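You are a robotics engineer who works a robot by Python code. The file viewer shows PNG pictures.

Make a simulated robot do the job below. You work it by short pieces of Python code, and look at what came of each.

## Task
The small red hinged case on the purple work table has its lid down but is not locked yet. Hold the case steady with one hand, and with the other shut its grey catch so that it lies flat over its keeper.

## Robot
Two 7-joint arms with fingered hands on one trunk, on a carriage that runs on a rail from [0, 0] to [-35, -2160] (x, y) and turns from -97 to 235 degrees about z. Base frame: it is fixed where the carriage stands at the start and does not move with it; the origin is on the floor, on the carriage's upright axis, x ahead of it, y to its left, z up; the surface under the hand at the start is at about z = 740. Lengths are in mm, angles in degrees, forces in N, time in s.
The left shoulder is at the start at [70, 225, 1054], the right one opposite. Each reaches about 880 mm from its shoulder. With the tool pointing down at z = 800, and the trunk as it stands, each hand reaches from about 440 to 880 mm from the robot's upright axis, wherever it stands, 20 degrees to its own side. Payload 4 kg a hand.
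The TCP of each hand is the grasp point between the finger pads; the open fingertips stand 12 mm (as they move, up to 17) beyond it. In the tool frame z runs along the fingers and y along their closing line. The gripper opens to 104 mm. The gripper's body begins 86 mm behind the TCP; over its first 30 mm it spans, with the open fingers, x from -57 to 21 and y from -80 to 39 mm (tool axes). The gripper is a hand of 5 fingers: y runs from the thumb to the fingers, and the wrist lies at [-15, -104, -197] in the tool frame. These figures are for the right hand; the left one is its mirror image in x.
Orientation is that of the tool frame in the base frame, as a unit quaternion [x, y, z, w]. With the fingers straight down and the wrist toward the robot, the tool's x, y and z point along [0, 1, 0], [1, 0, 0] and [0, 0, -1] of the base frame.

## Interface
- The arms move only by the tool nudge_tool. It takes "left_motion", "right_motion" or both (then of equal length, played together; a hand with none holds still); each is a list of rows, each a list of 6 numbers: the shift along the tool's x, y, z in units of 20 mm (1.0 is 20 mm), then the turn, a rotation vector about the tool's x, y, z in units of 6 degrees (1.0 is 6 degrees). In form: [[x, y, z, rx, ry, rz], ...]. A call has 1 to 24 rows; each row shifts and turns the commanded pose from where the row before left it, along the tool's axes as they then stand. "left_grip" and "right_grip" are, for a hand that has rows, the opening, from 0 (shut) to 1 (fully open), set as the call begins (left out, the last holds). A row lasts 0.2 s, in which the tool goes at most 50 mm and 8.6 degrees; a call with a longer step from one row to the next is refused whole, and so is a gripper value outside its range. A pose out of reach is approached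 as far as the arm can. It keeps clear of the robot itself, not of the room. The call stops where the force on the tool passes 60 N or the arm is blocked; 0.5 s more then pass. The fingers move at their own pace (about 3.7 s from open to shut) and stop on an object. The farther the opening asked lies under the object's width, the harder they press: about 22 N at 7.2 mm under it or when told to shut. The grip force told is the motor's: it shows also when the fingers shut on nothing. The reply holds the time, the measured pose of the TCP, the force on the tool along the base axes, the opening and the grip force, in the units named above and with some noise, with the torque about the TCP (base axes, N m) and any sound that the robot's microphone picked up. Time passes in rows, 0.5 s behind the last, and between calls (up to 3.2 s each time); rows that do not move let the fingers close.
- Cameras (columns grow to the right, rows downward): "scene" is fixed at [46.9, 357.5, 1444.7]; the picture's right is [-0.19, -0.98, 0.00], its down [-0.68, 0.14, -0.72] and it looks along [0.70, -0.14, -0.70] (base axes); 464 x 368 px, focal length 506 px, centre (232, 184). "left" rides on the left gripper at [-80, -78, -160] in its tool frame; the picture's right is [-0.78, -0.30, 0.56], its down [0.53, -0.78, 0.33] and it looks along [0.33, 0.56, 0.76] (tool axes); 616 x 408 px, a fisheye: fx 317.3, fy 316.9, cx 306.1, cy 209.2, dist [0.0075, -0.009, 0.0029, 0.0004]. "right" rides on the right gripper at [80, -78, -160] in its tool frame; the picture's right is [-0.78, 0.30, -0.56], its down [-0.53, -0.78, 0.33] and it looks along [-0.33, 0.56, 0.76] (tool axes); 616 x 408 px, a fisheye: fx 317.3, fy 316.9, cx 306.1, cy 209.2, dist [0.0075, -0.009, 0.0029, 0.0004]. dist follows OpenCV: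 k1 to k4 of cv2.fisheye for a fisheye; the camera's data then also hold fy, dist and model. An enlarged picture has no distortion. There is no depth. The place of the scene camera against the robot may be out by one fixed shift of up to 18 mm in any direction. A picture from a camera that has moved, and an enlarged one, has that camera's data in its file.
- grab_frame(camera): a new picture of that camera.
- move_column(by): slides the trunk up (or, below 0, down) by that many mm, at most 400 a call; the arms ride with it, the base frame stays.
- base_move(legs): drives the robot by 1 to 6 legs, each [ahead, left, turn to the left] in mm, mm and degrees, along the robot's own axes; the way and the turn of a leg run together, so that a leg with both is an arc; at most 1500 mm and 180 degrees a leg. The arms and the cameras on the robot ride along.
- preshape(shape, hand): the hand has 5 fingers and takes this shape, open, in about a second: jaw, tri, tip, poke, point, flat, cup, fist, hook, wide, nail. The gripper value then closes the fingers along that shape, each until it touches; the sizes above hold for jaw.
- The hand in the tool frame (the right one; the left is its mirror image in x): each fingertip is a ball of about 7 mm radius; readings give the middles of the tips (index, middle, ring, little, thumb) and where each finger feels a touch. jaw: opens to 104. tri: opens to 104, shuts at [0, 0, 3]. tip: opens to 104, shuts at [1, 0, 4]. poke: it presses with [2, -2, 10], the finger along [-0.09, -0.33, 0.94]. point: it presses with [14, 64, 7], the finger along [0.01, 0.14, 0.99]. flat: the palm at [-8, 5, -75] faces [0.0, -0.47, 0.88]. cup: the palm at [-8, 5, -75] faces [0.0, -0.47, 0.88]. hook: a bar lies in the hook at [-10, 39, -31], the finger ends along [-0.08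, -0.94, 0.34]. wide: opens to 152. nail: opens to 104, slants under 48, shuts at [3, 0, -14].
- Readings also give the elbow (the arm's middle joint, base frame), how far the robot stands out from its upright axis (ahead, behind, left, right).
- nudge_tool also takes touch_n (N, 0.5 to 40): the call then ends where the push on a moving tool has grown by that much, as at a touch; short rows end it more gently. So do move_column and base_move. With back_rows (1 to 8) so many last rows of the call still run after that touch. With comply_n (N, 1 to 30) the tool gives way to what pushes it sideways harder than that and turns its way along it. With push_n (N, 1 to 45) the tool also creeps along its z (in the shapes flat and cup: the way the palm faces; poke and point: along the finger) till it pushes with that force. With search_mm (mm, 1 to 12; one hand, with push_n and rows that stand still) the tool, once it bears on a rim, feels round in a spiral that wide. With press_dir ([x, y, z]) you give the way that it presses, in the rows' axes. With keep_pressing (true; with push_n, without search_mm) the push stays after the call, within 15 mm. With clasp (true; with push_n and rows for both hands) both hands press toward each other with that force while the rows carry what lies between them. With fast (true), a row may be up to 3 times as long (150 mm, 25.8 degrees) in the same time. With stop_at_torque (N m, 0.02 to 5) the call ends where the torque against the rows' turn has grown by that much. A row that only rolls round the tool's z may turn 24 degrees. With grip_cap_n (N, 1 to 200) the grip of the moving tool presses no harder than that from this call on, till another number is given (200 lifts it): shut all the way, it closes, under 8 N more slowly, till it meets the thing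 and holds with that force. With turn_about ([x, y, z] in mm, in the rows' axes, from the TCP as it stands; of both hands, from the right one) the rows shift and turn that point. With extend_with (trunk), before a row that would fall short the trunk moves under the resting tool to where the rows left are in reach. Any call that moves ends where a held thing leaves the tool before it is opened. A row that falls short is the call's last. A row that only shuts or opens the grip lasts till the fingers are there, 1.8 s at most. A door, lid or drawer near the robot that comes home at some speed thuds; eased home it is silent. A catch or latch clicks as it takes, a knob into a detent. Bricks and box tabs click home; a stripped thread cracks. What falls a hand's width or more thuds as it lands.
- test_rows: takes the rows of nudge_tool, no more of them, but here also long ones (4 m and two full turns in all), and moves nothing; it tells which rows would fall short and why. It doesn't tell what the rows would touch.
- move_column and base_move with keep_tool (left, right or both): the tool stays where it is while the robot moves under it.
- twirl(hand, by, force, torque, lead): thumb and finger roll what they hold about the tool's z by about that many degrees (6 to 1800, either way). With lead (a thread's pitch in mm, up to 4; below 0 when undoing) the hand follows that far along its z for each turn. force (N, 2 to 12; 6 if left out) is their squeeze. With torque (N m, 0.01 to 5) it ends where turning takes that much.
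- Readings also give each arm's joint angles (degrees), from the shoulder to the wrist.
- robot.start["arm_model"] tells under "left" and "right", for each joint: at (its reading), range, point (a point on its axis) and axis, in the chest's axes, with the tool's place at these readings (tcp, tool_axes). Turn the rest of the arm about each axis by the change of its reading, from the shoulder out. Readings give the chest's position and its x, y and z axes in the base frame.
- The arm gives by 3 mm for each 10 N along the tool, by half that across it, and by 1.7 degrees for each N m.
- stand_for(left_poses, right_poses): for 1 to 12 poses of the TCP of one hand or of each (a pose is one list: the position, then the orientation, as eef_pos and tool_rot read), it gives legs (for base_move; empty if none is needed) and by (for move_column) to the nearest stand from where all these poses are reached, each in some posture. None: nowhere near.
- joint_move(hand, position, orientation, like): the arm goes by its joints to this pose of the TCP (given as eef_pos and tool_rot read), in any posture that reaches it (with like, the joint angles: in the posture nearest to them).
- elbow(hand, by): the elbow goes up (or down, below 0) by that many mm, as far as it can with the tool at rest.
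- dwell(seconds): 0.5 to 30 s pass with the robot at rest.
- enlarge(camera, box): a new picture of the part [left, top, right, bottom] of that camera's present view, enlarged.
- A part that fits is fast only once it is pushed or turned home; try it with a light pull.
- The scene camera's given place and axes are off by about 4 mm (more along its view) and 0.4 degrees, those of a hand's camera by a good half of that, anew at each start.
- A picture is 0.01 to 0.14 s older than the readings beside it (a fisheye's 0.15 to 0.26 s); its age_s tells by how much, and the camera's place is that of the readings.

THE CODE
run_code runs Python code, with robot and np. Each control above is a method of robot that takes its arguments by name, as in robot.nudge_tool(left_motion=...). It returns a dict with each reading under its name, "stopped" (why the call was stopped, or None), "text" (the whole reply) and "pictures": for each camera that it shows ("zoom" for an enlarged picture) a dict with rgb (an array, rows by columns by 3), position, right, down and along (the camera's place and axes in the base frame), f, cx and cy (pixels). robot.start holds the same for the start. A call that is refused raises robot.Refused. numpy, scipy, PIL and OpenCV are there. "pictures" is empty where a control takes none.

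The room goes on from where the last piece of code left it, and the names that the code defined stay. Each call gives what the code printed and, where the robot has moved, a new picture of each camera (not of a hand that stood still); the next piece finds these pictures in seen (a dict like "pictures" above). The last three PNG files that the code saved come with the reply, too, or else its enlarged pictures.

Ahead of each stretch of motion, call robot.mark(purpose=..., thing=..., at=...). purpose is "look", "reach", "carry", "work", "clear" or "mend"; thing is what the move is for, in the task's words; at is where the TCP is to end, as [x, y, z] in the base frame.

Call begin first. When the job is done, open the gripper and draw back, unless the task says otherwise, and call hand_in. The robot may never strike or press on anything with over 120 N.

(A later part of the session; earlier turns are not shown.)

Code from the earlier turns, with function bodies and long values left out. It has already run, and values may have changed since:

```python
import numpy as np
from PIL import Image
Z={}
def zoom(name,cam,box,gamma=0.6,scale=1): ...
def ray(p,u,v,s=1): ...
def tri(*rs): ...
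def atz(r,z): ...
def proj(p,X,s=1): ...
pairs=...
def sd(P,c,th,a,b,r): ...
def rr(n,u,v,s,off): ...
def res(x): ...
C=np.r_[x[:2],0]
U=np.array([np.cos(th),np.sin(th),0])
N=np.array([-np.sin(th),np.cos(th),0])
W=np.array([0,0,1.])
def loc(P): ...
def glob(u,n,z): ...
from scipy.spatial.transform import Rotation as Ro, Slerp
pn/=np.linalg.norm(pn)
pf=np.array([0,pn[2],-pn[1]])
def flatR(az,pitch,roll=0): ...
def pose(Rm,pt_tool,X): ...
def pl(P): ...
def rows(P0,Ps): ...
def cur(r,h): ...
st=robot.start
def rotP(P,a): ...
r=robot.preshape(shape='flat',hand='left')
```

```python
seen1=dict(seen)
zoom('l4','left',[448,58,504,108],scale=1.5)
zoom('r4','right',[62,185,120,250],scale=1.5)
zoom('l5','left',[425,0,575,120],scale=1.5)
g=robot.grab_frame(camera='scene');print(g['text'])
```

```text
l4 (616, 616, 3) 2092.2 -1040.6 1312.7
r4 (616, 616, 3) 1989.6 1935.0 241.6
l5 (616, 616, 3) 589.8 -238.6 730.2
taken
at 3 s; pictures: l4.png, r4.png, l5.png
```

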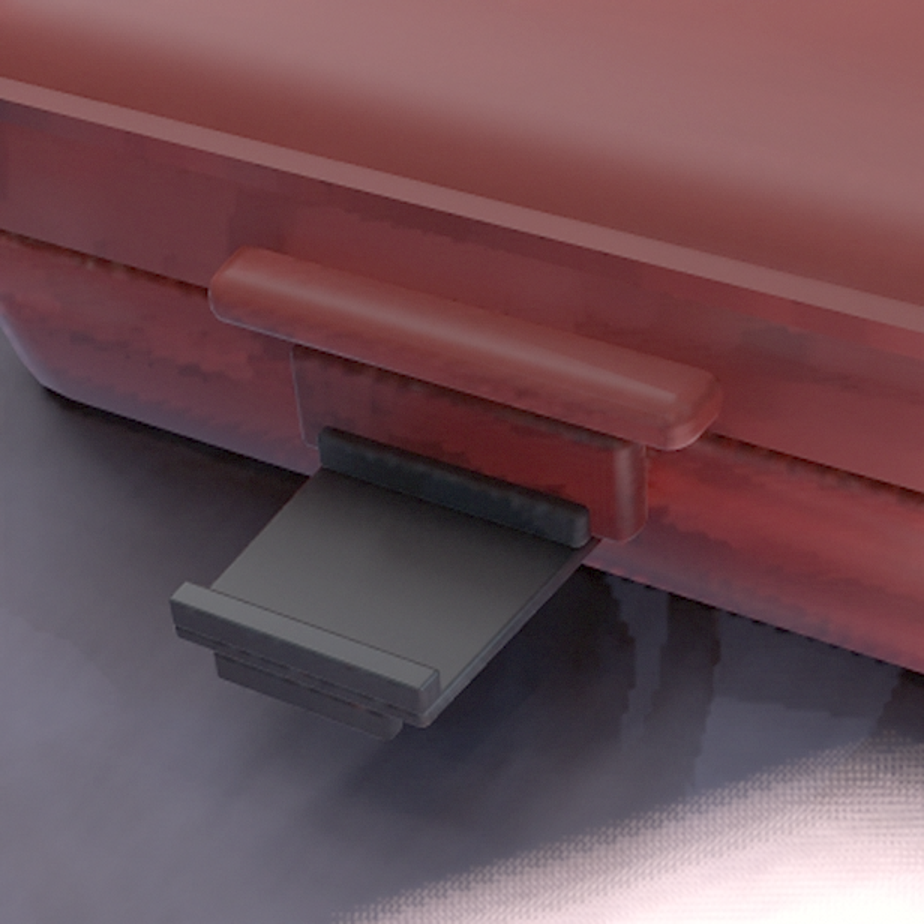

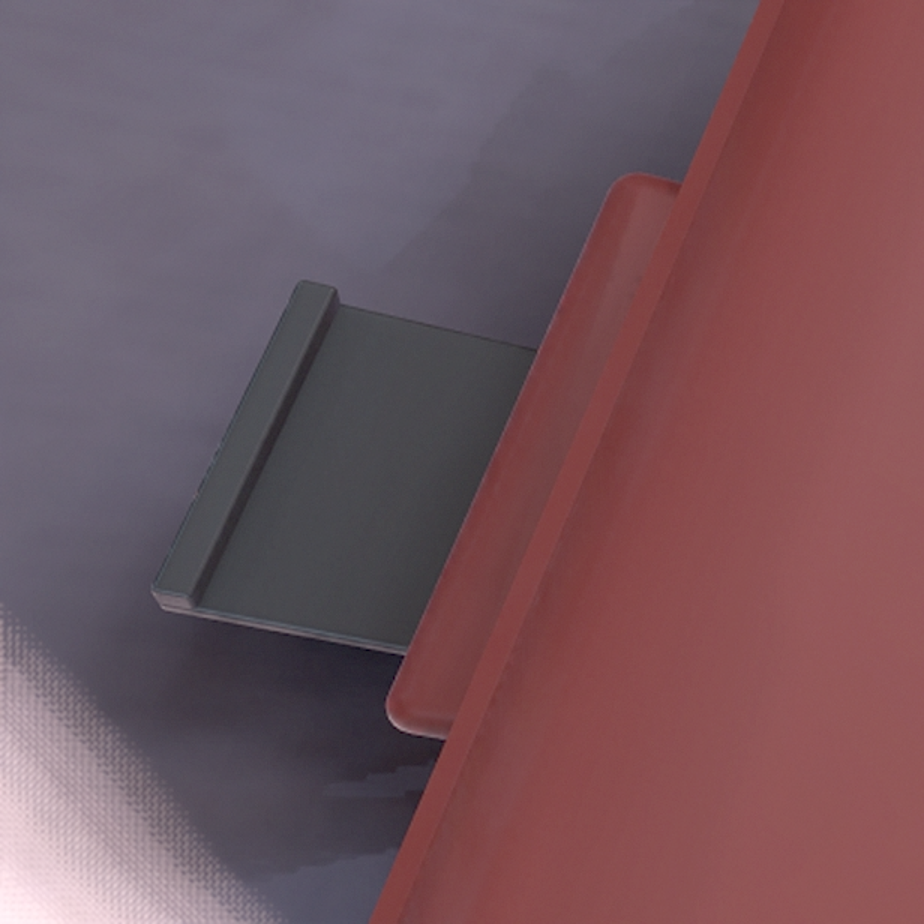

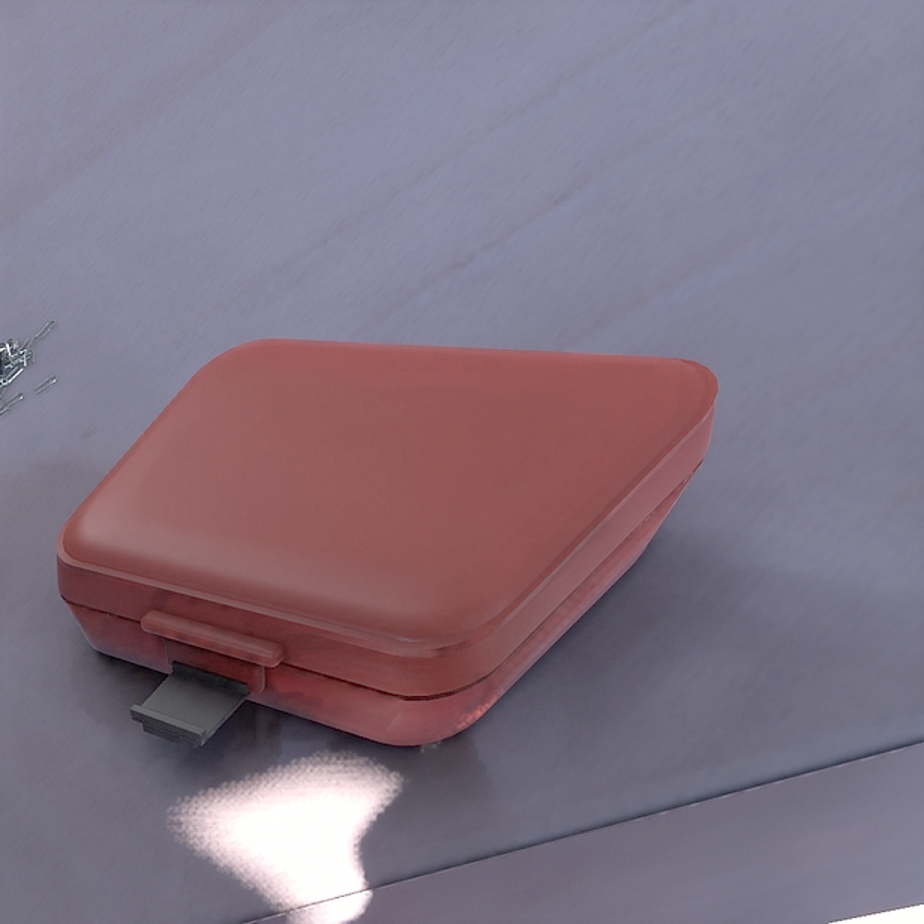

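```python
P4={'ol':((171,599),(300,280)),'il':((186,582),(336,288)),'ir':((439,671),(187,598)),'or':((420,690),(152,590)),'br':((422,728),(163,610)),'hl':((326,427),None),'kr':((675,449),None),'kl':((246,248),None),'blk':((622,541),None)}
for k,(l,r_) in P4.items():
    rs=[ray(Z['l4'],*l,1.5),ray(Z['l1'],*pairs[k][1],1.5)]+([ray(Z['r4'],*r_,1.5)] if r_ else [])
    X,e=tri(*rs);X2,e2=tri(*rs[:2]);print(k,X,loc(X),e,'| left only',loc(X2),e2)
def atu(r,u):
    o,d=r; return o+d*(u-(o-C)@U)/(d@U)
def atn(r,n):
    o,d=r; return o+d*(n-(o-C)@N)/(d@N)
X,e=tri(ray(Z['l4'],390,740,1.5),ray(Z['l1'],487,706,1.5));print('rib',loc(X),e)
X,e=tri(ray(Z['l4'],583,508,1.5),ray(Z['l1'],597,480,1.5));print('hinge top r',loc(X),e)
# chair
L0=st['pictures']['left'];L1=seen1['left']
print('chair',tri(ray(L0,468,303),ray(L1,510,205)))
for p in [(510,205),(548,400),(487,230),(320,275),(250,285),(248,400)]:
    print(p,[atz(ray(L1,*p),z) for z in (450,650,800)])
print('table edge',atz(ray(L1,480,160),742),atz(ray(L1,400,180),742),atz(ray(L1,600,135),742))
print('bits',[atz(ray(L1,*p),745) for p in [(330,115),(305,130),(333,95)]])
Image.fromarray((255*(L1['rgb']/255.)**0.6).astype(np.uint8)).resize((1232,816),Image.BICUBIC).save('a.png')
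Image.fromarray((255*(L0['rgb']/255.)**0.6).astype(np.uint8)).resize((1232,816),Image.BICUBIC).save('b.png')
zoom('s4','scene',[180,0,330,110],scale=2);
```

```text
ol [558.9 450.8 770.9] [ 22.3 101.7 770.9] [1.5, 1.7, 0.3] | left only [ 21.9 102.1 771.7] [1.6, 1.6]
il [561.1 448.3 770.3] [ 22.6  98.5 770.3] [1.3, 1.6, 0.3] | left only [ 21.9  99.1 771.7] [1.5, 1.5]
ir [529.6 424.3 770.5] [-17.1  98.4 770.5] [1.5, 1.9, 0.5] | left only [-17.3  98.9 771.5] [1.7, 1.7]
or [527.7 426.9 770.3] [-17.  101.6 770.3] [1.3, 1.6, 0.4] | left only [-17.5 102.2 771.5] [1.5, 1.5]
br [527.8 427.  762. ] [-16.9 101.7 762. ] [1.1, 1.7, 0.6] | left only [-17.3 102.3 763.5] [1.4, 1.4]
hl [575.7 427.2 772.8] [ 21.4  72.8 772.8] [1.5, 1.5] | left only [ 21.4  72.8 772.8] [1.5, 1.5]
kr [532.9 396.3 791. ] [-31.3  74.1 791. ] [1.5, 1.5] | left only [-31.3  74.1 791. ] [1.5, 1.5]
kl [589.3 431.6 797.1] [ 34.9  68.  797.1] [1.4, 1.4] | left only [ 34.9  68.  797.1] [1.4, 1.4]
blk [541.4 400.5 767.5] [-22.   72.3 767.5] [1.6, 1.6] | left only [-22.   72.3 767.5] [1.6, 1.6]
rib [-11.4 101.9 757.3] [1.5, 1.5]
hinge top r [-17.9  72.8 772.6] [0.9, 0.9]
chair (array([414.8, 411.8, 569.7]), [0.5, 0.5])
(510, 205) [array([457. , 400.2, 450. ]), array([386.9, 420.3, 650. ]), array([334.3, 435.4, 800. ])]
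(548, 400) [array([ 10.8, 373.6, 450. ]), array([ 61.8, 400.9, 650. ]), array([100.1, 421.4, 800. ])]
(487, 230) [array([412. , 468.4, 450. ]), array([354.1, 470. , 650. ]), array([310.6, 471.2, 800. ])]
(320, 275) [array([381.7, 920.2, 450. ]), array([332. , 799.1, 650. ]), array([294.7, 708.3, 800. ])]
(250, 285) [array([ 380.1, 1184.2,  450. ]), array([330.9, 991.5, 650. ]), array([293.9, 846.9, 800. ])]
(248, 400) [array([   7.3, 1186. ,  450. ]), array([ 59.3, 992.8, 650. ]), array([ 98.2, 847.9, 800. ])]
table edge [435.7 454.9 742. ] [440.3 587.7 742. ] [421.5 250.3 742. ]
bits [array([629. , 706.1, 745. ]), array([616.7, 767.8, 745. ]), array([681.3, 695.3, 745. ])]
s4 (368, 464, 3) 1563.8 160.9 569.2
at 3 s; pictures: a.png, b.png, s4.png
```

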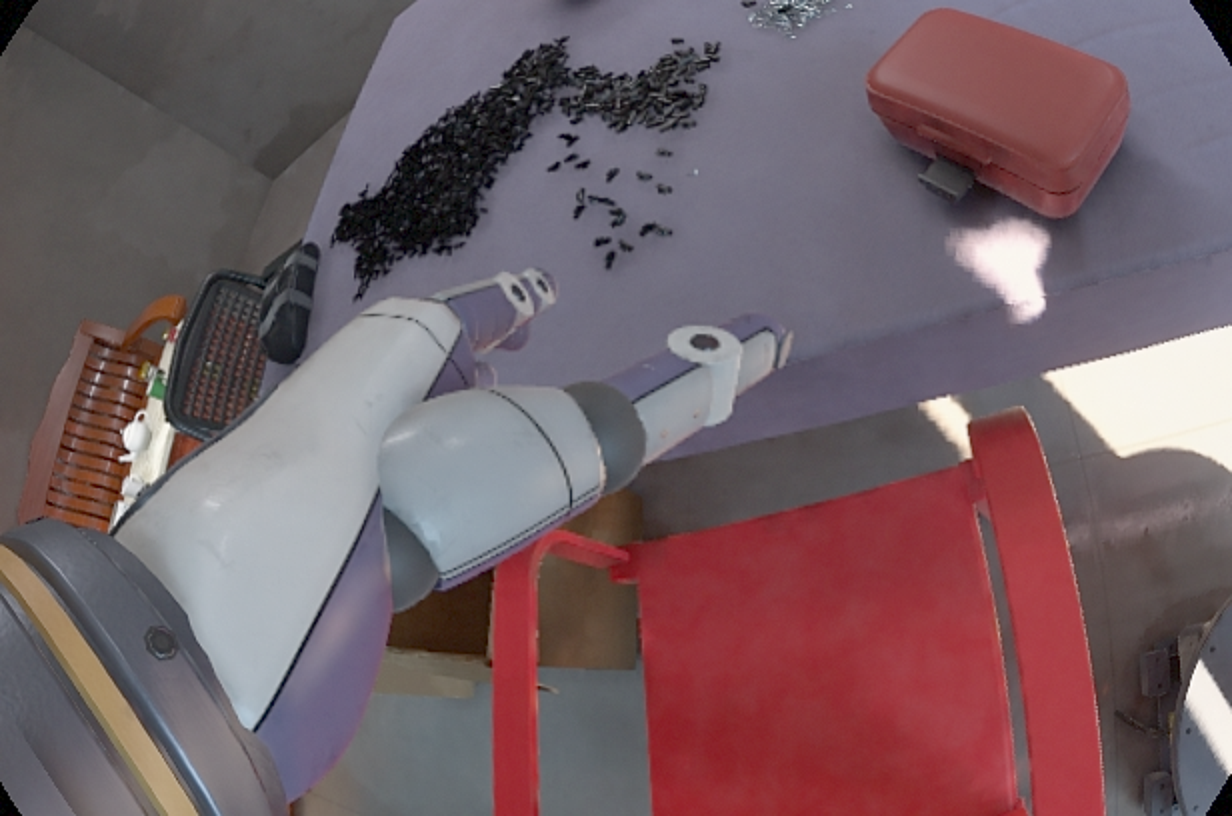

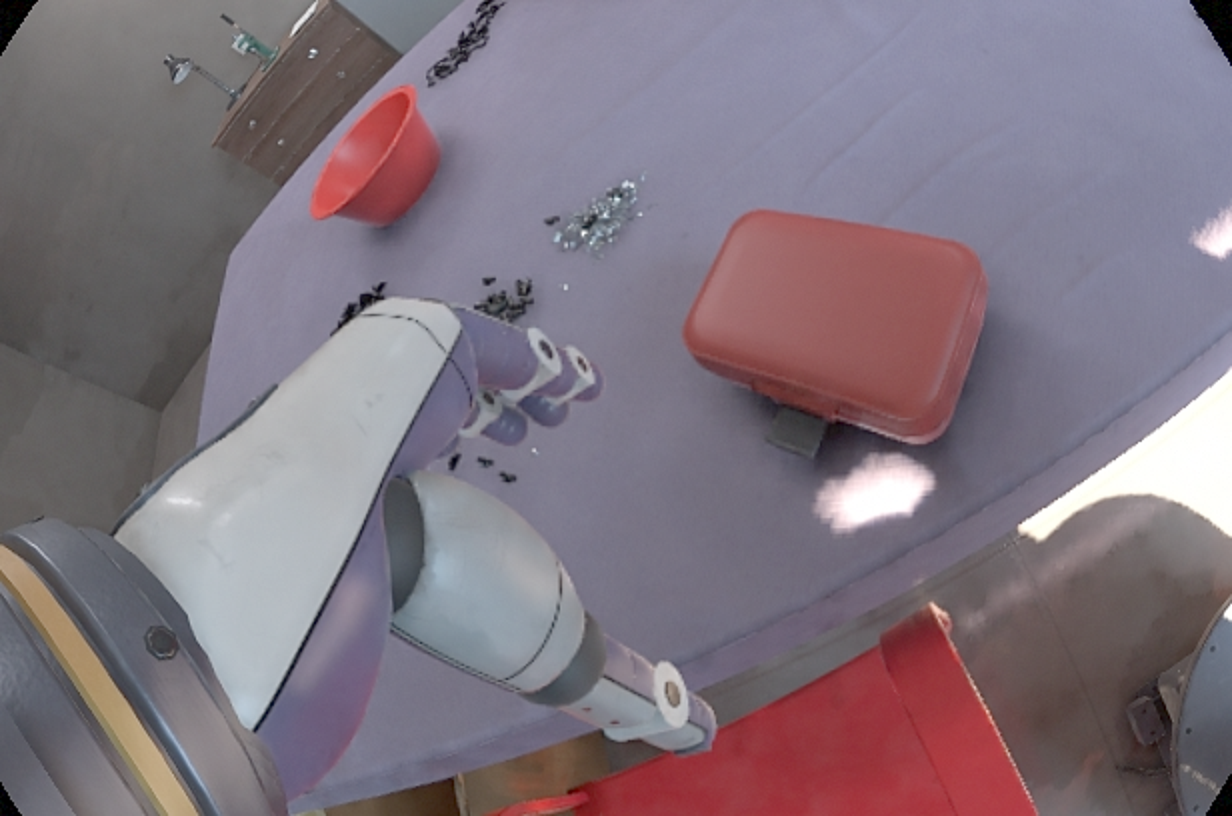

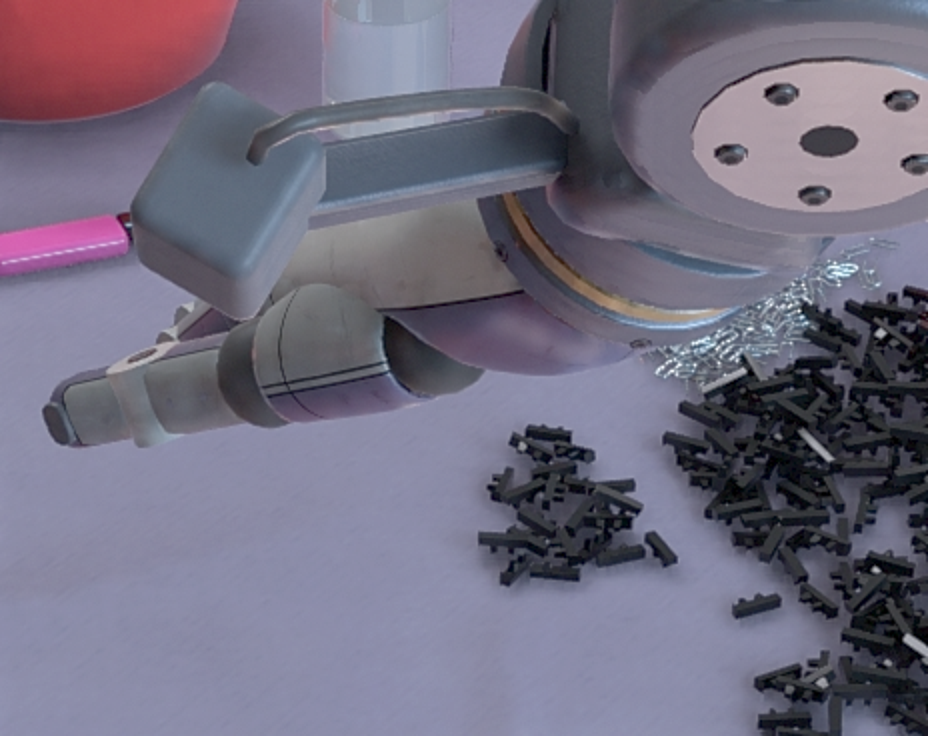

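```python
PALM=np.array([-8,5,-75.]);TIP=np.array([9.7,106.2,-19.4])
def path(P0,P1,pt,n,ease=True):
    a=P0[0]+P0[1].apply(pt);b=P1[0]+P1[1].apply(pt)
    sl=Slerp([0,1],Ro.concatenate([P0[1],P1[1]]));out=[]
    for i in range(1,n+1):
        t=i/n
        if ease: t=0.35*t+0.65*(3*t*t-2*t**3)
        t=min(t,1);out.append(pose(sl(t),pt,a+(b-a)*t))
    return out
PR=pose(flatR(48,0),PALM,glob(-25,-3,860))
PL=pose(flatR(-52.7,20),TIP,glob(2,145,775))
n=16
rr_=rows(cur(r,'right'),path(cur(r,'right'),PR,PALM,n));lr_=rows(cur(r,'left'),path(cur(r,'left'),PL,TIP,n))
for m in (rr_,lr_):
    m=np.array(m);print(np.linalg.norm(m[:,:3],axis=1).max()*20,np.linalg.norm(m[:,3:],axis=1).max()*6)
t=robot.test_rows(left_motion=lr_,right_motion=rr_);print(t['text'])
if t['text'].startswith('every row'):
    robot.mark(purpose='reach',thing='red hinged case and its grey catch',at=list(map(float,PR[0])))
    r=robot.nudge_tool(left_motion=lr_,right_motion=rr_);print(r['text'])
    for h in ('left','right'):
        p,R=cur(r,h);print(h,[loc(p+R.apply(t)) for t in r[h+'_fingertips']])
```

```text
23.618026477591634 3.2446675794855944
29.441385031626204 6.046854357585058
every row is in reach
left fingertips at the last pose, as now bent (base frame): [[491.0, 470.0, 775.0], [515.0, 477.0, 771.0], [526.0, 498.0, 771.0], [531.0, 526.0, 785.0], [437.0, 483.0, 794.0]]
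right fingertips at the last pose, as now bent (base frame): [[639.0, 427.0, 855.0], [663.0, 422.0, 859.0], [673.0, 400.0, 860.0], [672.0, 366.0, 856.0], [586.0, 415.0, 860.0]]
clock: 7.1
left_eef_pos: [447.5, 547.6, 741.6]
left_tool_rot: [0.945, 0.32, 0.019, 0.068]
left_wrist_force: [-0.1, 0.1, 0.8]
left_moment: [0.02, -0.01, -0.01]
left_gripper_width: 0.0
left_finger_force: 0.0
left_shape: flat
left_fingertips: [[-11.3, 92.0, -21.5], [10.9, 105.9, -18.3], [32.2, 96.7, -24.0], [55.2, 75.6, -37.1], [-40.0, 56.4, -46.8]]
left_joint angles: [44.9, 39.2, -17.5, 58.8, 84.9, -90.7, -75.9]
left_elbow: [107.3, 506.6, 877.0]
right_eef_pos: [598.8, 365.7, 792.2]
right_tool_rot: [0.347, 0.906, 0.225, 0.088]
right_wrist_force: [-0.3, 0.2, -0.1]
right_moment: [0.02, 0.0, -0.01]
right_gripper_width: 0.0
right_finger_force: 0.1
right_shape: flat
right_fingertips: [[11.2, 92.3, -20.1], [-9.7, 106.2, -19.4], [-32.7, 98.1, -24.5], [-53.8, 74.5, -32.7], [41.3, 56.5, -46.8]]
right_joint angles: [78.7, 7.3, -97.9, 75.0, -163.8, 41.4, -101.2]
right_elbow: [462.8, -96.5, 986.3]
left joints allow a turn about the tool's z of: [50.0, -160.0]
right joints allow a turn about the tool's z of: [90.0, -80.0]
trunk travel left (down, up): [-549.0, 391.0]
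robot x, y, heading: [-1.3, -2.8, 20.2]
stands out: [780.0, 976.0, 546.0, 2266.0]
chest position: [-0.4, -0.1, 1054.4]
chest axes: [[0.9384, 0.3456, 0.0003], [-0.3456, 0.9384, 0.0001], [-0.0002, -0.0002, 1.0]]
left [array([-18.6, 158.2, 775.9]), array([  3.7, 144. , 774.5]), array([ 25. , 153.9, 778.7]), array([ 48. , 176.7, 788.5]), array([-47.2, 196.9, 796.2])]
right [array([ 71.2,  34.5, 853.2]), array([ 87.5,  16.3, 859.2]), array([ 82.4,  -8. , 860. ]), array([ 62.1, -33.4, 856.2]), array([ 22.2,  55.9, 859.9])]
at 7 s; pictures: scene, right, left
```

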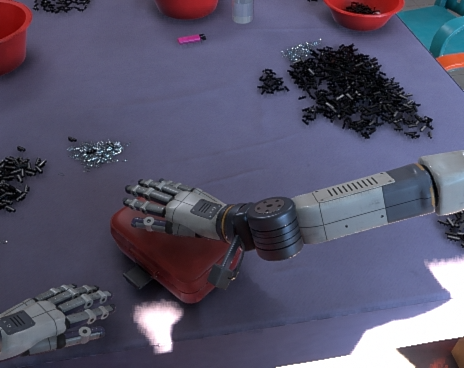

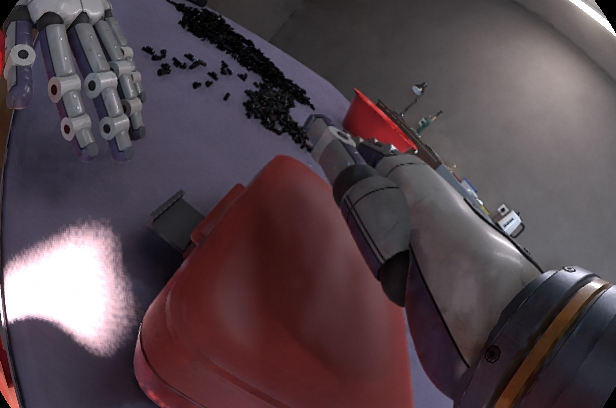

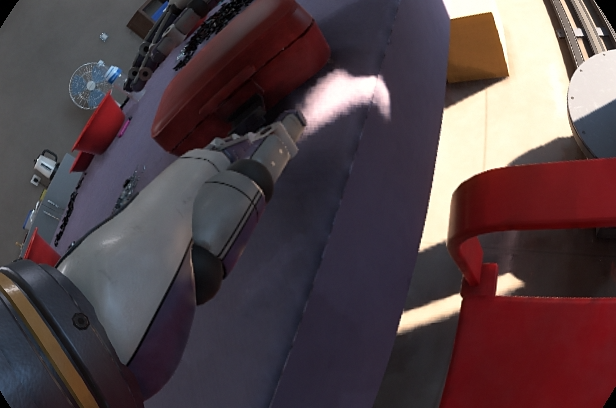

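```python
zoom('r6','right',[70,110,250,270],scale=1.5)
zoom('l6','left',[190,60,300,160],gamma=0.45,scale=1.5)
zoom('s6','scene',[50,220,190,330],scale=2)
P=cur(r,'right')
print(robot.test_rows(right_motion=rows(P,[(P[0]-[0,0,d],P[1]) for d in (15,30,45,55)]))['text'])
```

```text
r6 (616, 616, 3) 788.8 756.8 372.1
l6 (616, 616, 3) 1554.4 645.7 845.0
s6 (368, 464, 3) 1675.5 603.2 -117.6
right hand would fall short: row 1, 2, 3, 4 (row 1: joint 5 at its end (1 is at the shoulder); short by 5.0 mm and 0.0 degrees; another posture of the arm reaches the last pose; with extend_with the robot looks for a place from which the rows are in reach)
right fingertips at the last pose, as now bent (base frame): [[640.0, 427.0, 800.0], [663.0, 422.0, 804.0], [674.0, 401.0, 805.0], [673.0, 367.0, 801.0], [588.0, 414.0, 806.0]]
at 7 s; pictures: scene, r6.png, l6.png, s6.png
```

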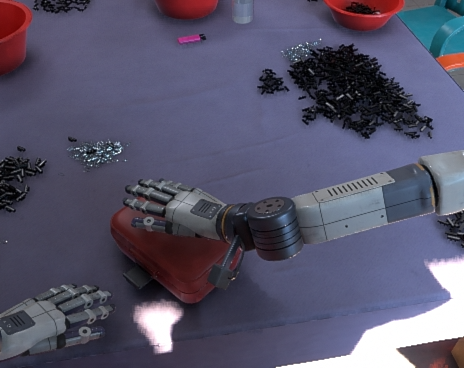

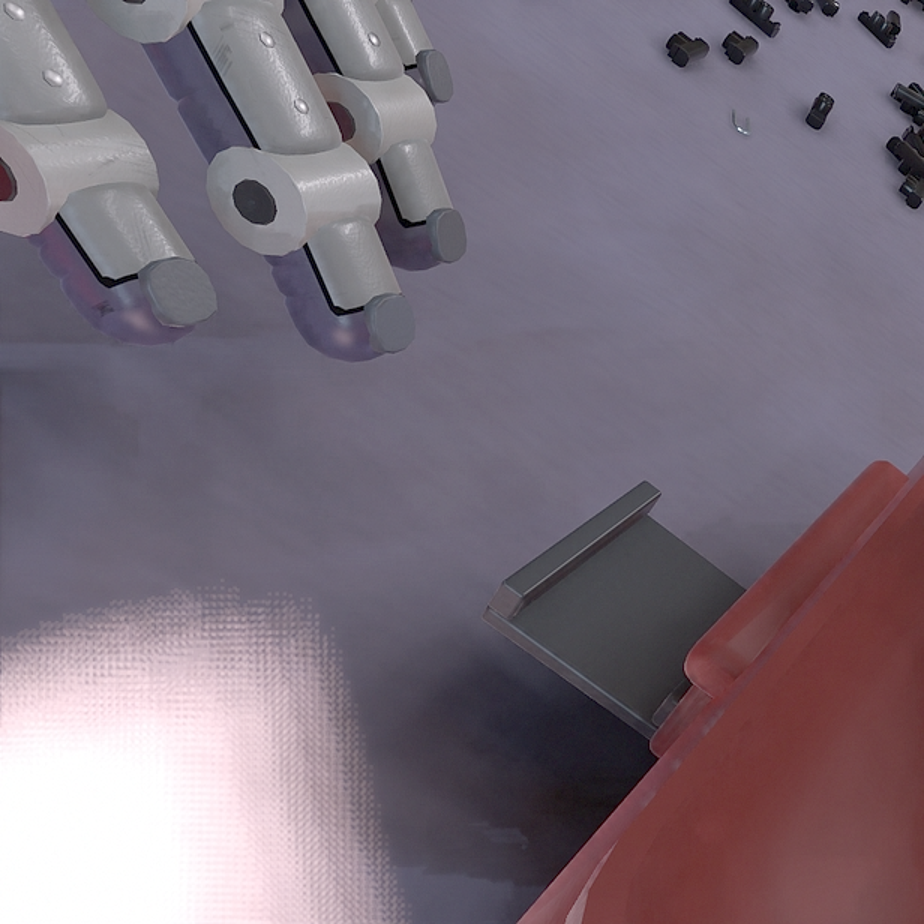

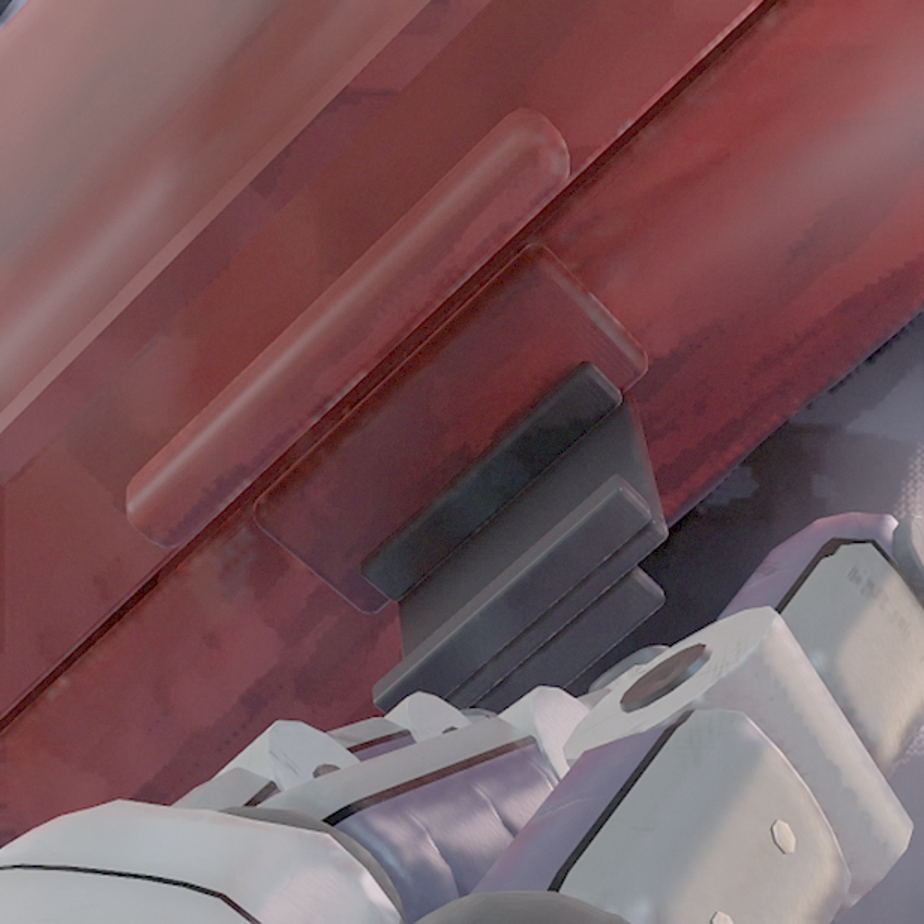

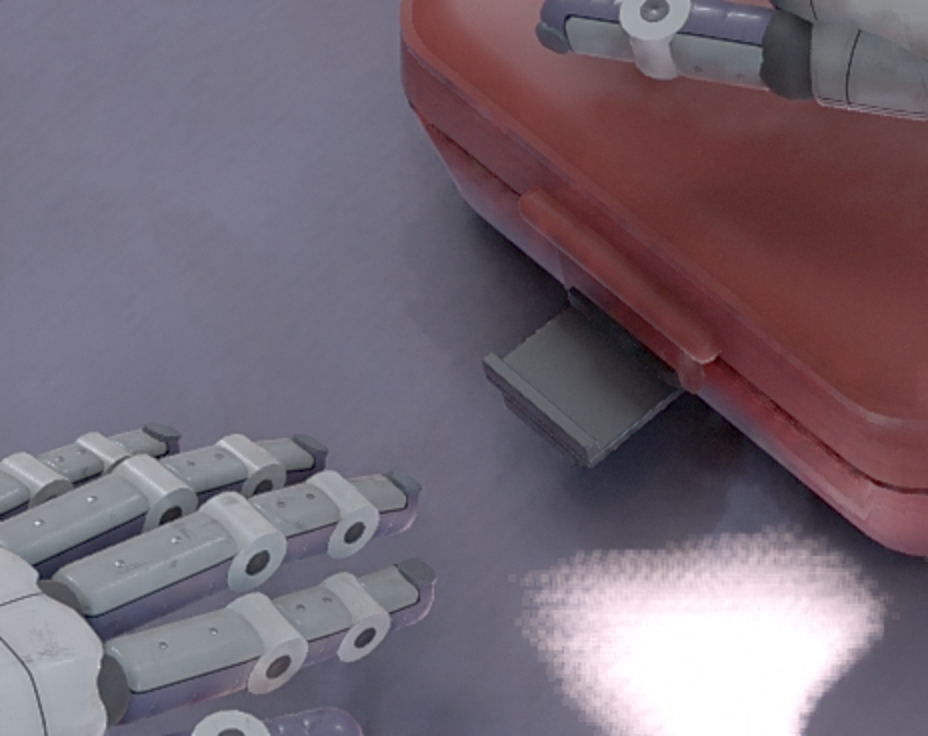

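```python
for k,l,r_ in [('ol',(376,704),(645,481)),('or',(625,484),(503,583)),('br',(668,535),(483,618)),('hinge top r',(585,361),(668,697)),('blk',(648,364),(655,757))]:
    X,e=tri(ray(Z['l6'],*l,1.5),ray(Z['r6'],*r_,1.5));print(k,loc(X),e)
print('rib',loc(atn(ray(Z['l6'],665,600,1.5),101.5)))
for nm,p in [('keeper top',(525,108)),('keeper bot',(568,175)),('keeper bot l',(168,548)),('keeper top l',(127,505)),('hinge bot',(622,400))]: print(nm,loc(atn(ray(Z['l6'],*p,1.5),73)))
p,R=cur(r,'left');print(proj(Z['r6'],[p+R.apply(t) for t in r['left_fingertips']],1.5))
for az in (25,32,37,48,58):
  for pit in (0,4,8):
    Q=pose(flatR(az,pit),PALM,glob(-25,0,835));Ps=path(P,Q,PALM,3,False)+[(Q[0]-[0,0,d],Q[1]) for d in (10,20)]
    print(az,pit,robot.test_rows(right_motion=rows(P,Ps))['text'].split('\n')[0][:150])
```

```text
ol [ 21.9 101.4 769.8] [1.5, 1.5]
or [-18.4 101.  769.9] [1.2, 1.2]
br [-17.6 100.9 761.8] [1.3, 1.3]
hinge top r [-18.2  73.1 771.3] [1.6, 1.6]
blk [-22.4  69.  764.3] [1.4, 1.4]
rib [-11.  101.5 757.2]
keeper top [-32.5  73.  797.9]
keeper bot [-30.9  73.  789.6]
keeper bot l [ 36.5  73.  790.4]
keeper top l [ 35.4  73.  797.3]
hinge bot [-16.9  73.  765.9]
[[ 160.9  279.8]
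 [ 371.5  318. ]
 [ 421.9  228.6]
 [ 421.4   75.8]
 [-391.3  -76.9]]
25 0 every row is in reach
25 4 every row is in reach
25 8 every row is in reach
32 0 every row is in reach
32 4 every row is in reach
32 8 every row is in reach
37 0 every row is in reach
37 4 every row is in reach
37 8 every row is in reach
48 0 right hand would fall short: row 2, 3, 4, 5 (row 2: joint 5 at its end (1 is at the shoulder); short by 8.0 mm and 0.0 degrees; another posture of the
48 4 every row is in reach
48 8 every row is in reach
58 0 every row is in reach
58 4 every row is in reach
58 8 every row is in reach
at 7 s; pictures: scene
```

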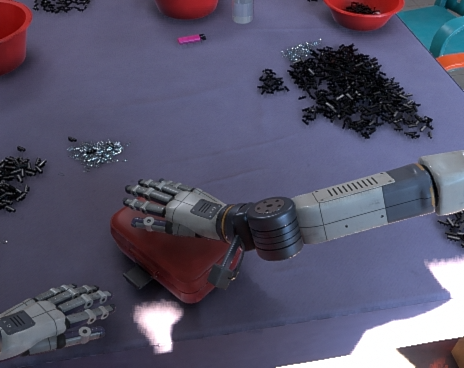

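```python
def rep(r,hs=('left','right')):
    print('stopped',r['stopped'],'clock',r['clock'])
    skip=('shape','joint','elbow','trunk','robot x','stands','chest','gripper','fingertips','tool_rot','clock')
    print('\n'.join(l for l in r['text'].split('\n') if not any(s in l.split(':')[0] for s in skip)))
    for h in hs:
        p,R=cur(r,h);print(h,r[h+'_joint angles'],r[h+'_elbow'],'\n ',*[loc(p+R.apply(t)) for t in r[h+'_fingertips']],'palm',loc(p+R.apply(PALM)))
Q=pose(flatR(37,0),PALM,glob(-32,3,842));Ps=path(P,Q,PALM,3,False)+[(Q[0]-[0,0,d],Q[1]) for d in (4,7,10,13,16,19,22)]
m=rows(P,Ps);t=robot.test_rows(right_motion=m)['text'];print(t)
if t.startswith('every row'):
    robot.mark(purpose='reach',thing='red hinged case',at=list(map(float,Q[0]-[0,0,12])))
    r=robot.nudge_tool(right_motion=m,touch_n=4);rep(r)
```

```text
every row is in reach
right fingertips at the last pose, as now bent (base frame): [[647.0, 417.0, 814.0], [669.0, 407.0, 819.0], [675.0, 384.0, 819.0], [668.0, 351.0, 816.0], [594.0, 414.0, 820.0]]
stopped stopped in row 10 (right hand): the force on the tool changed by as much as was asked; the commanded pose now lies on the row's line, as far along as the tool got clock 10.1
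left_eef_pos: [447.2, 547.7, 741.8]
left_wrist_force: [-0.2, 0.0, 0.2]
left_moment: [0.0, 0.0, 0.02]
left_finger_force: 0.0
right_eef_pos: [595.5, 364.3, 755.0]
right_wrist_force: [0.3, 0.9, 1.1]
right_moment: [0.0, 0.04, -0.02]
right_finger_force: 0.0
right_touch: [-, -, -, -, [23.0, 4.6, -64.8]]
stopped in row 10 (right hand): the force on the tool changed by as much as was asked; the commanded pose now lies on the row's line, as far along as the tool got
left [44.9, 39.3, -17.4, 59.1, 84.9, -90.7, -75.6] [106.5, 501.5, 877.1] 
  [-18.9 158.4 776. ] [  3.4 144.2 774.7] [ 24.7 154.2 779. ] [ 47.6 176.9 788.9] [-47.6 197.1 796.2] palm [-15.6 252.  816.8]
right [86.4, -1.4, -117.3, 71.8, -163.9, 50.0, -74.4] [449.5, -43.7, 1024.0] 
  [ 71.9  21.6 821.5] [ 83.4   0.1 822.3] [ 73.6 -22.8 822.8] [ 48.5 -45.2 820.1] [ 27.4  49.9 823.8] palm [-32.1   2.7 823.4]
at 10 s; pictures: scene, right
```

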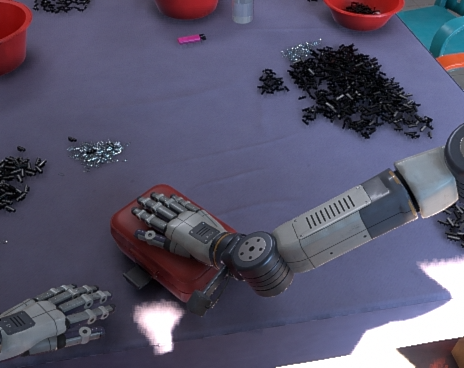

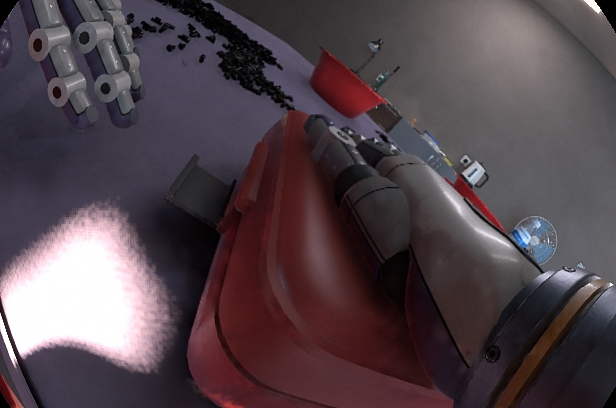

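```python
robot.mark(purpose='work',thing='red hinged case (hold steady)',at=[595.5,364.3,752.0])
r=robot.nudge_tool(right_motion=[[0]*6]*4,push_n=22,keep_pressing=True);rep(r)
```

```text
stopped None clock 11.5
left_eef_pos: [447.4, 547.2, 741.7]
left_wrist_force: [-0.1, -0.2, -0.4]
left_mean force: [-0.08, -0.06, -0.13]
left_moment: [0.01, 0.0, 0.04]
left_finger_force: 0.1
right_eef_pos: [596.0, 364.7, 752.3]
right_wrist_force: [-1.9, -1.1, 19.7]
right_mean force: [0.72, -0.21, 14.6]
right_still pressing with: 22
right_moment: [0.06, 0.48, -0.06]
right_finger_force: 0.1
right_touch: [[11.5, 93.9, -18.5], [-11.8, 104.1, -14.7], [-33.3, 94.9, -19.5], -, [20.5, -1.2, -70.0]]
left [44.8, 39.3, -17.4, 59.1, 84.9, -90.7, -75.6] [106.6, 503.1, 879.0] 
  [-19.1 157.9 775.9] [  3.2 143.7 774.7] [ 24.5 153.7 779. ] [ 47.4 176.5 789. ] [-47.8 196.6 796. ] palm [-15.9 251.6 816.7]
right [86.3, -1.9, -118.2, 70.8, -163.8, 49.0, -72.9] [451.0, -41.5, 1020.7] 
  [ 72.8  20.3 820.1] [ 84.1  -2.9 820.3] [ 74.5 -24.6 819.3] [ 48.4 -47.1 820.8] [ 27.5  50.3 822. ] palm [-31.4   1.8 820.6]
at 11 s; pictures: scene
```

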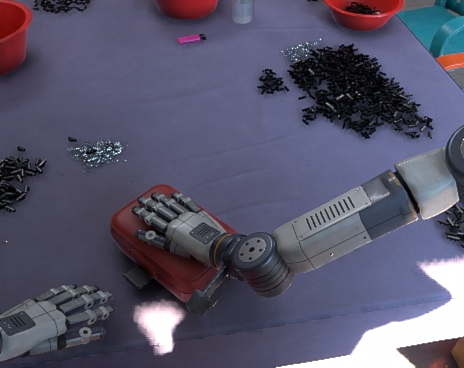

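```python
TIP=np.array(r['left_fingertips'][1])
def LP(n,z,pit=20,u=2): return pose(flatR(-52.7,pit),TIP,glob(u,n,z))
Ps=[LP(137,767),LP(129,759),LP(121,753.5),LP(114,751),LP(109,750.3),LP(105,750.2),LP(101,750.2)]
m=rows(cur(r,'left'),Ps);t=robot.test_rows(left_motion=m)['text'];print(t)
if t.startswith('every row'):
    robot.mark(purpose='reach',thing='grey catch',at=list(map(float,Ps[-1][0])))
    r=robot.nudge_tool(left_motion=m,touch_n=3);rep(r)
    zoom('r7','right',[110,130,280,270],scale=1.5)
```

```text
every row is in reach
left fingertips at the last pose, as now bent (base frame): [[517.0, 435.0, 750.0], [543.0, 438.0, 750.0], [555.0, 459.0, 753.0], [558.0, 491.0, 763.0], [469.0, 449.0, 771.0]]
stopped None clock 14.2
left_eef_pos: [469.4, 513.0, 718.0]
left_wrist_force: [-0.9, 2.1, -0.4]
left_moment: [-0.01, 0.0, 0.05]
left_finger_force: 0.1
left_touch: [-, [6.7, 108.3, -22.0], -, -, -]
right_eef_pos: [596.2, 364.7, 752.4]
right_wrist_force: [1.0, -0.9, 22.4]
right_still pressing with: 22
right_moment: [0.12, 0.38, 0.01]
right_finger_force: 0.1
right_touch: [[10.6, 92.5, -19.5], [-10.7, 103.4, -13.6], [-33.2, 93.8, -18.8], [-55.5, 74.0, -31.0], [19.8, -1.4, -70.4]]
left [43.9, 35.2, -19.1, 59.4, 82.4, -86.8, -74.2] [117.8, 487.0, 861.6] 
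  [-22.3 117.4 752.2] [ -1.  105.9 749.1] [ 21.2 113.1 755.3] [ 44.2 135.9 765.3] [-51.  156.1 772.3] palm [-19.1 211.  793. ]
right [88.2, -3.0, -121.5, 70.7, -163.1, 48.6, -69.8] [449.8, -34.4, 1036.3] 
  [ 72.5  21.3 819.7] [ 83.3  -1.2 820.4] [ 72.5 -23.9 819.1] [ 48.6 -46.3 817.3] [ 26.3  51.2 820.7] palm [-31.9   2.1 820.5]
r7 (616, 616, 3) 955.5 694.8 341.6
at 14 s; pictures: scene, right, left, r7.png
```

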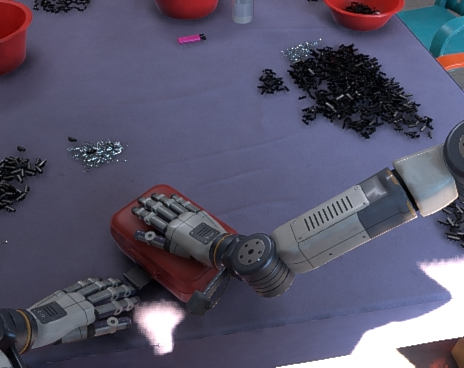

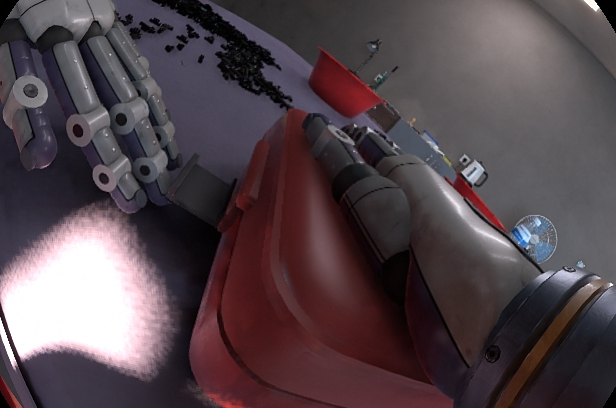

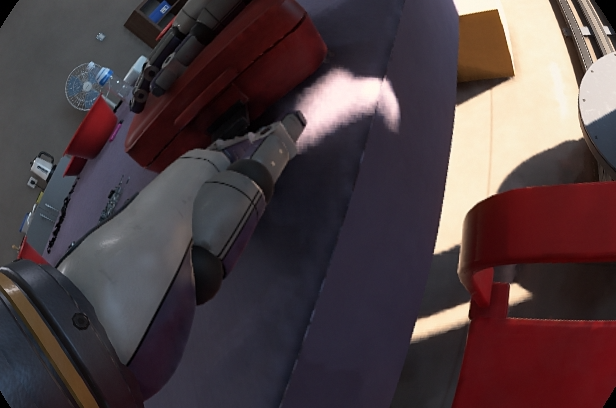

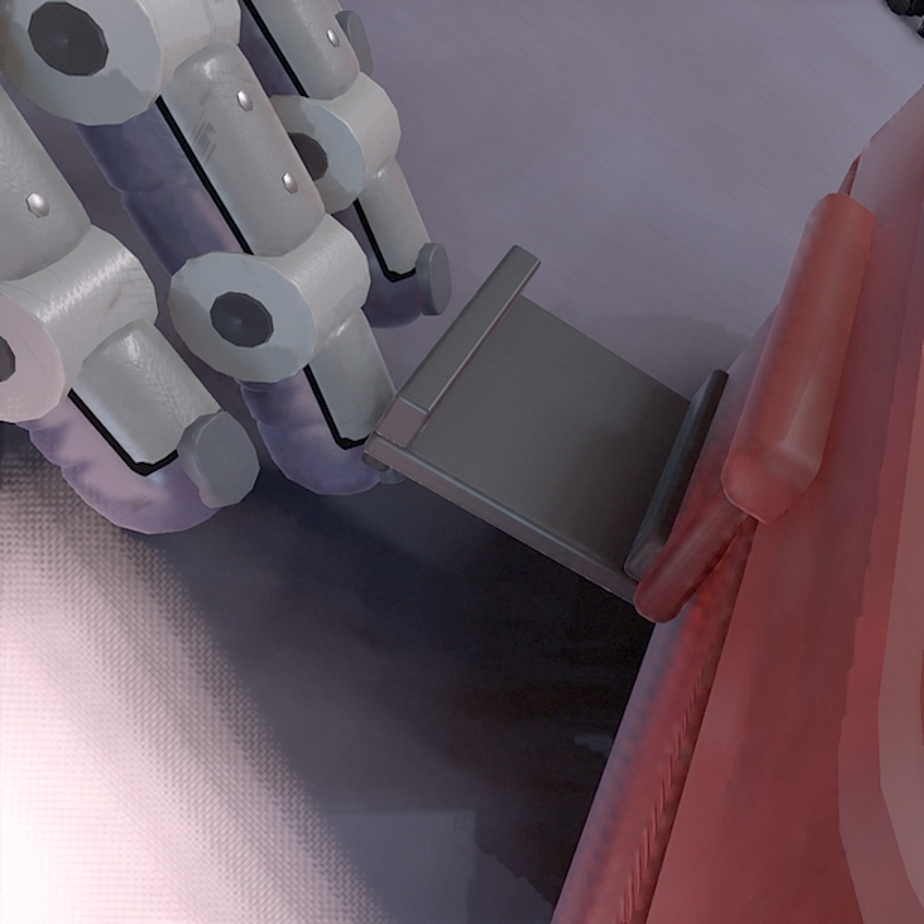

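```python
p,R=cur(r,'left');print(r['left_fingertips'],r['left_touch'],loc(p+R.apply(TIP)))
print(loc(p+R.apply([6.7,108.3,-22.0])))
print('or',loc(atu(ray(Z['r7'],398,394,1.5),-18)),'br',loc(atu(ray(Z['r7'],366,450,1.5),-18)),'ol',loc(atu(ray(Z['r7'],516,245,1.5),22)))
print(proj(Z['r7'],[p+R.apply(t) for t in r['left_fingertips']],1.5))
zoom('s7','scene',[100,255,170,311],scale=2)
zoom('l7','left',[195,85,275,160],gamma=0.45,scale=1.5)
zoom('r8','right',[135,165,200,220],gamma=0.5,scale=1.5);
```

```text
[[-11.3, 92.0, -21.5], [10.0, 102.9, -16.8], [32.2, 96.7, -24.0], [55.2, 75.6, -37.1], [-40.0, 56.4, -46.8]] [None, [6.7, 108.3, -22.0], None, None, None] [ -0.  103.2 751. ]
[ -4.2 101.3 755. ]
or [-18.  100.7 768.3] br [-18.  100.4 760.5] ol [ 22.  100.8 768.1]
[[ 147.   435.9]
 [ 334.8  418.8]
 [ 373.9  265.9]
 [ 308.8   36.4]
 [-562.1  112.1]]
s7 (368, 464, 3) 3322.1 869.4 -466.6
l7 (616, 616, 3) 2151.0 829.2 940.6
r8 (616, 616, 3) 2297.9 1398.1 442.8
at 14 s; pictures: s7.png, l7.png, r8.png
```

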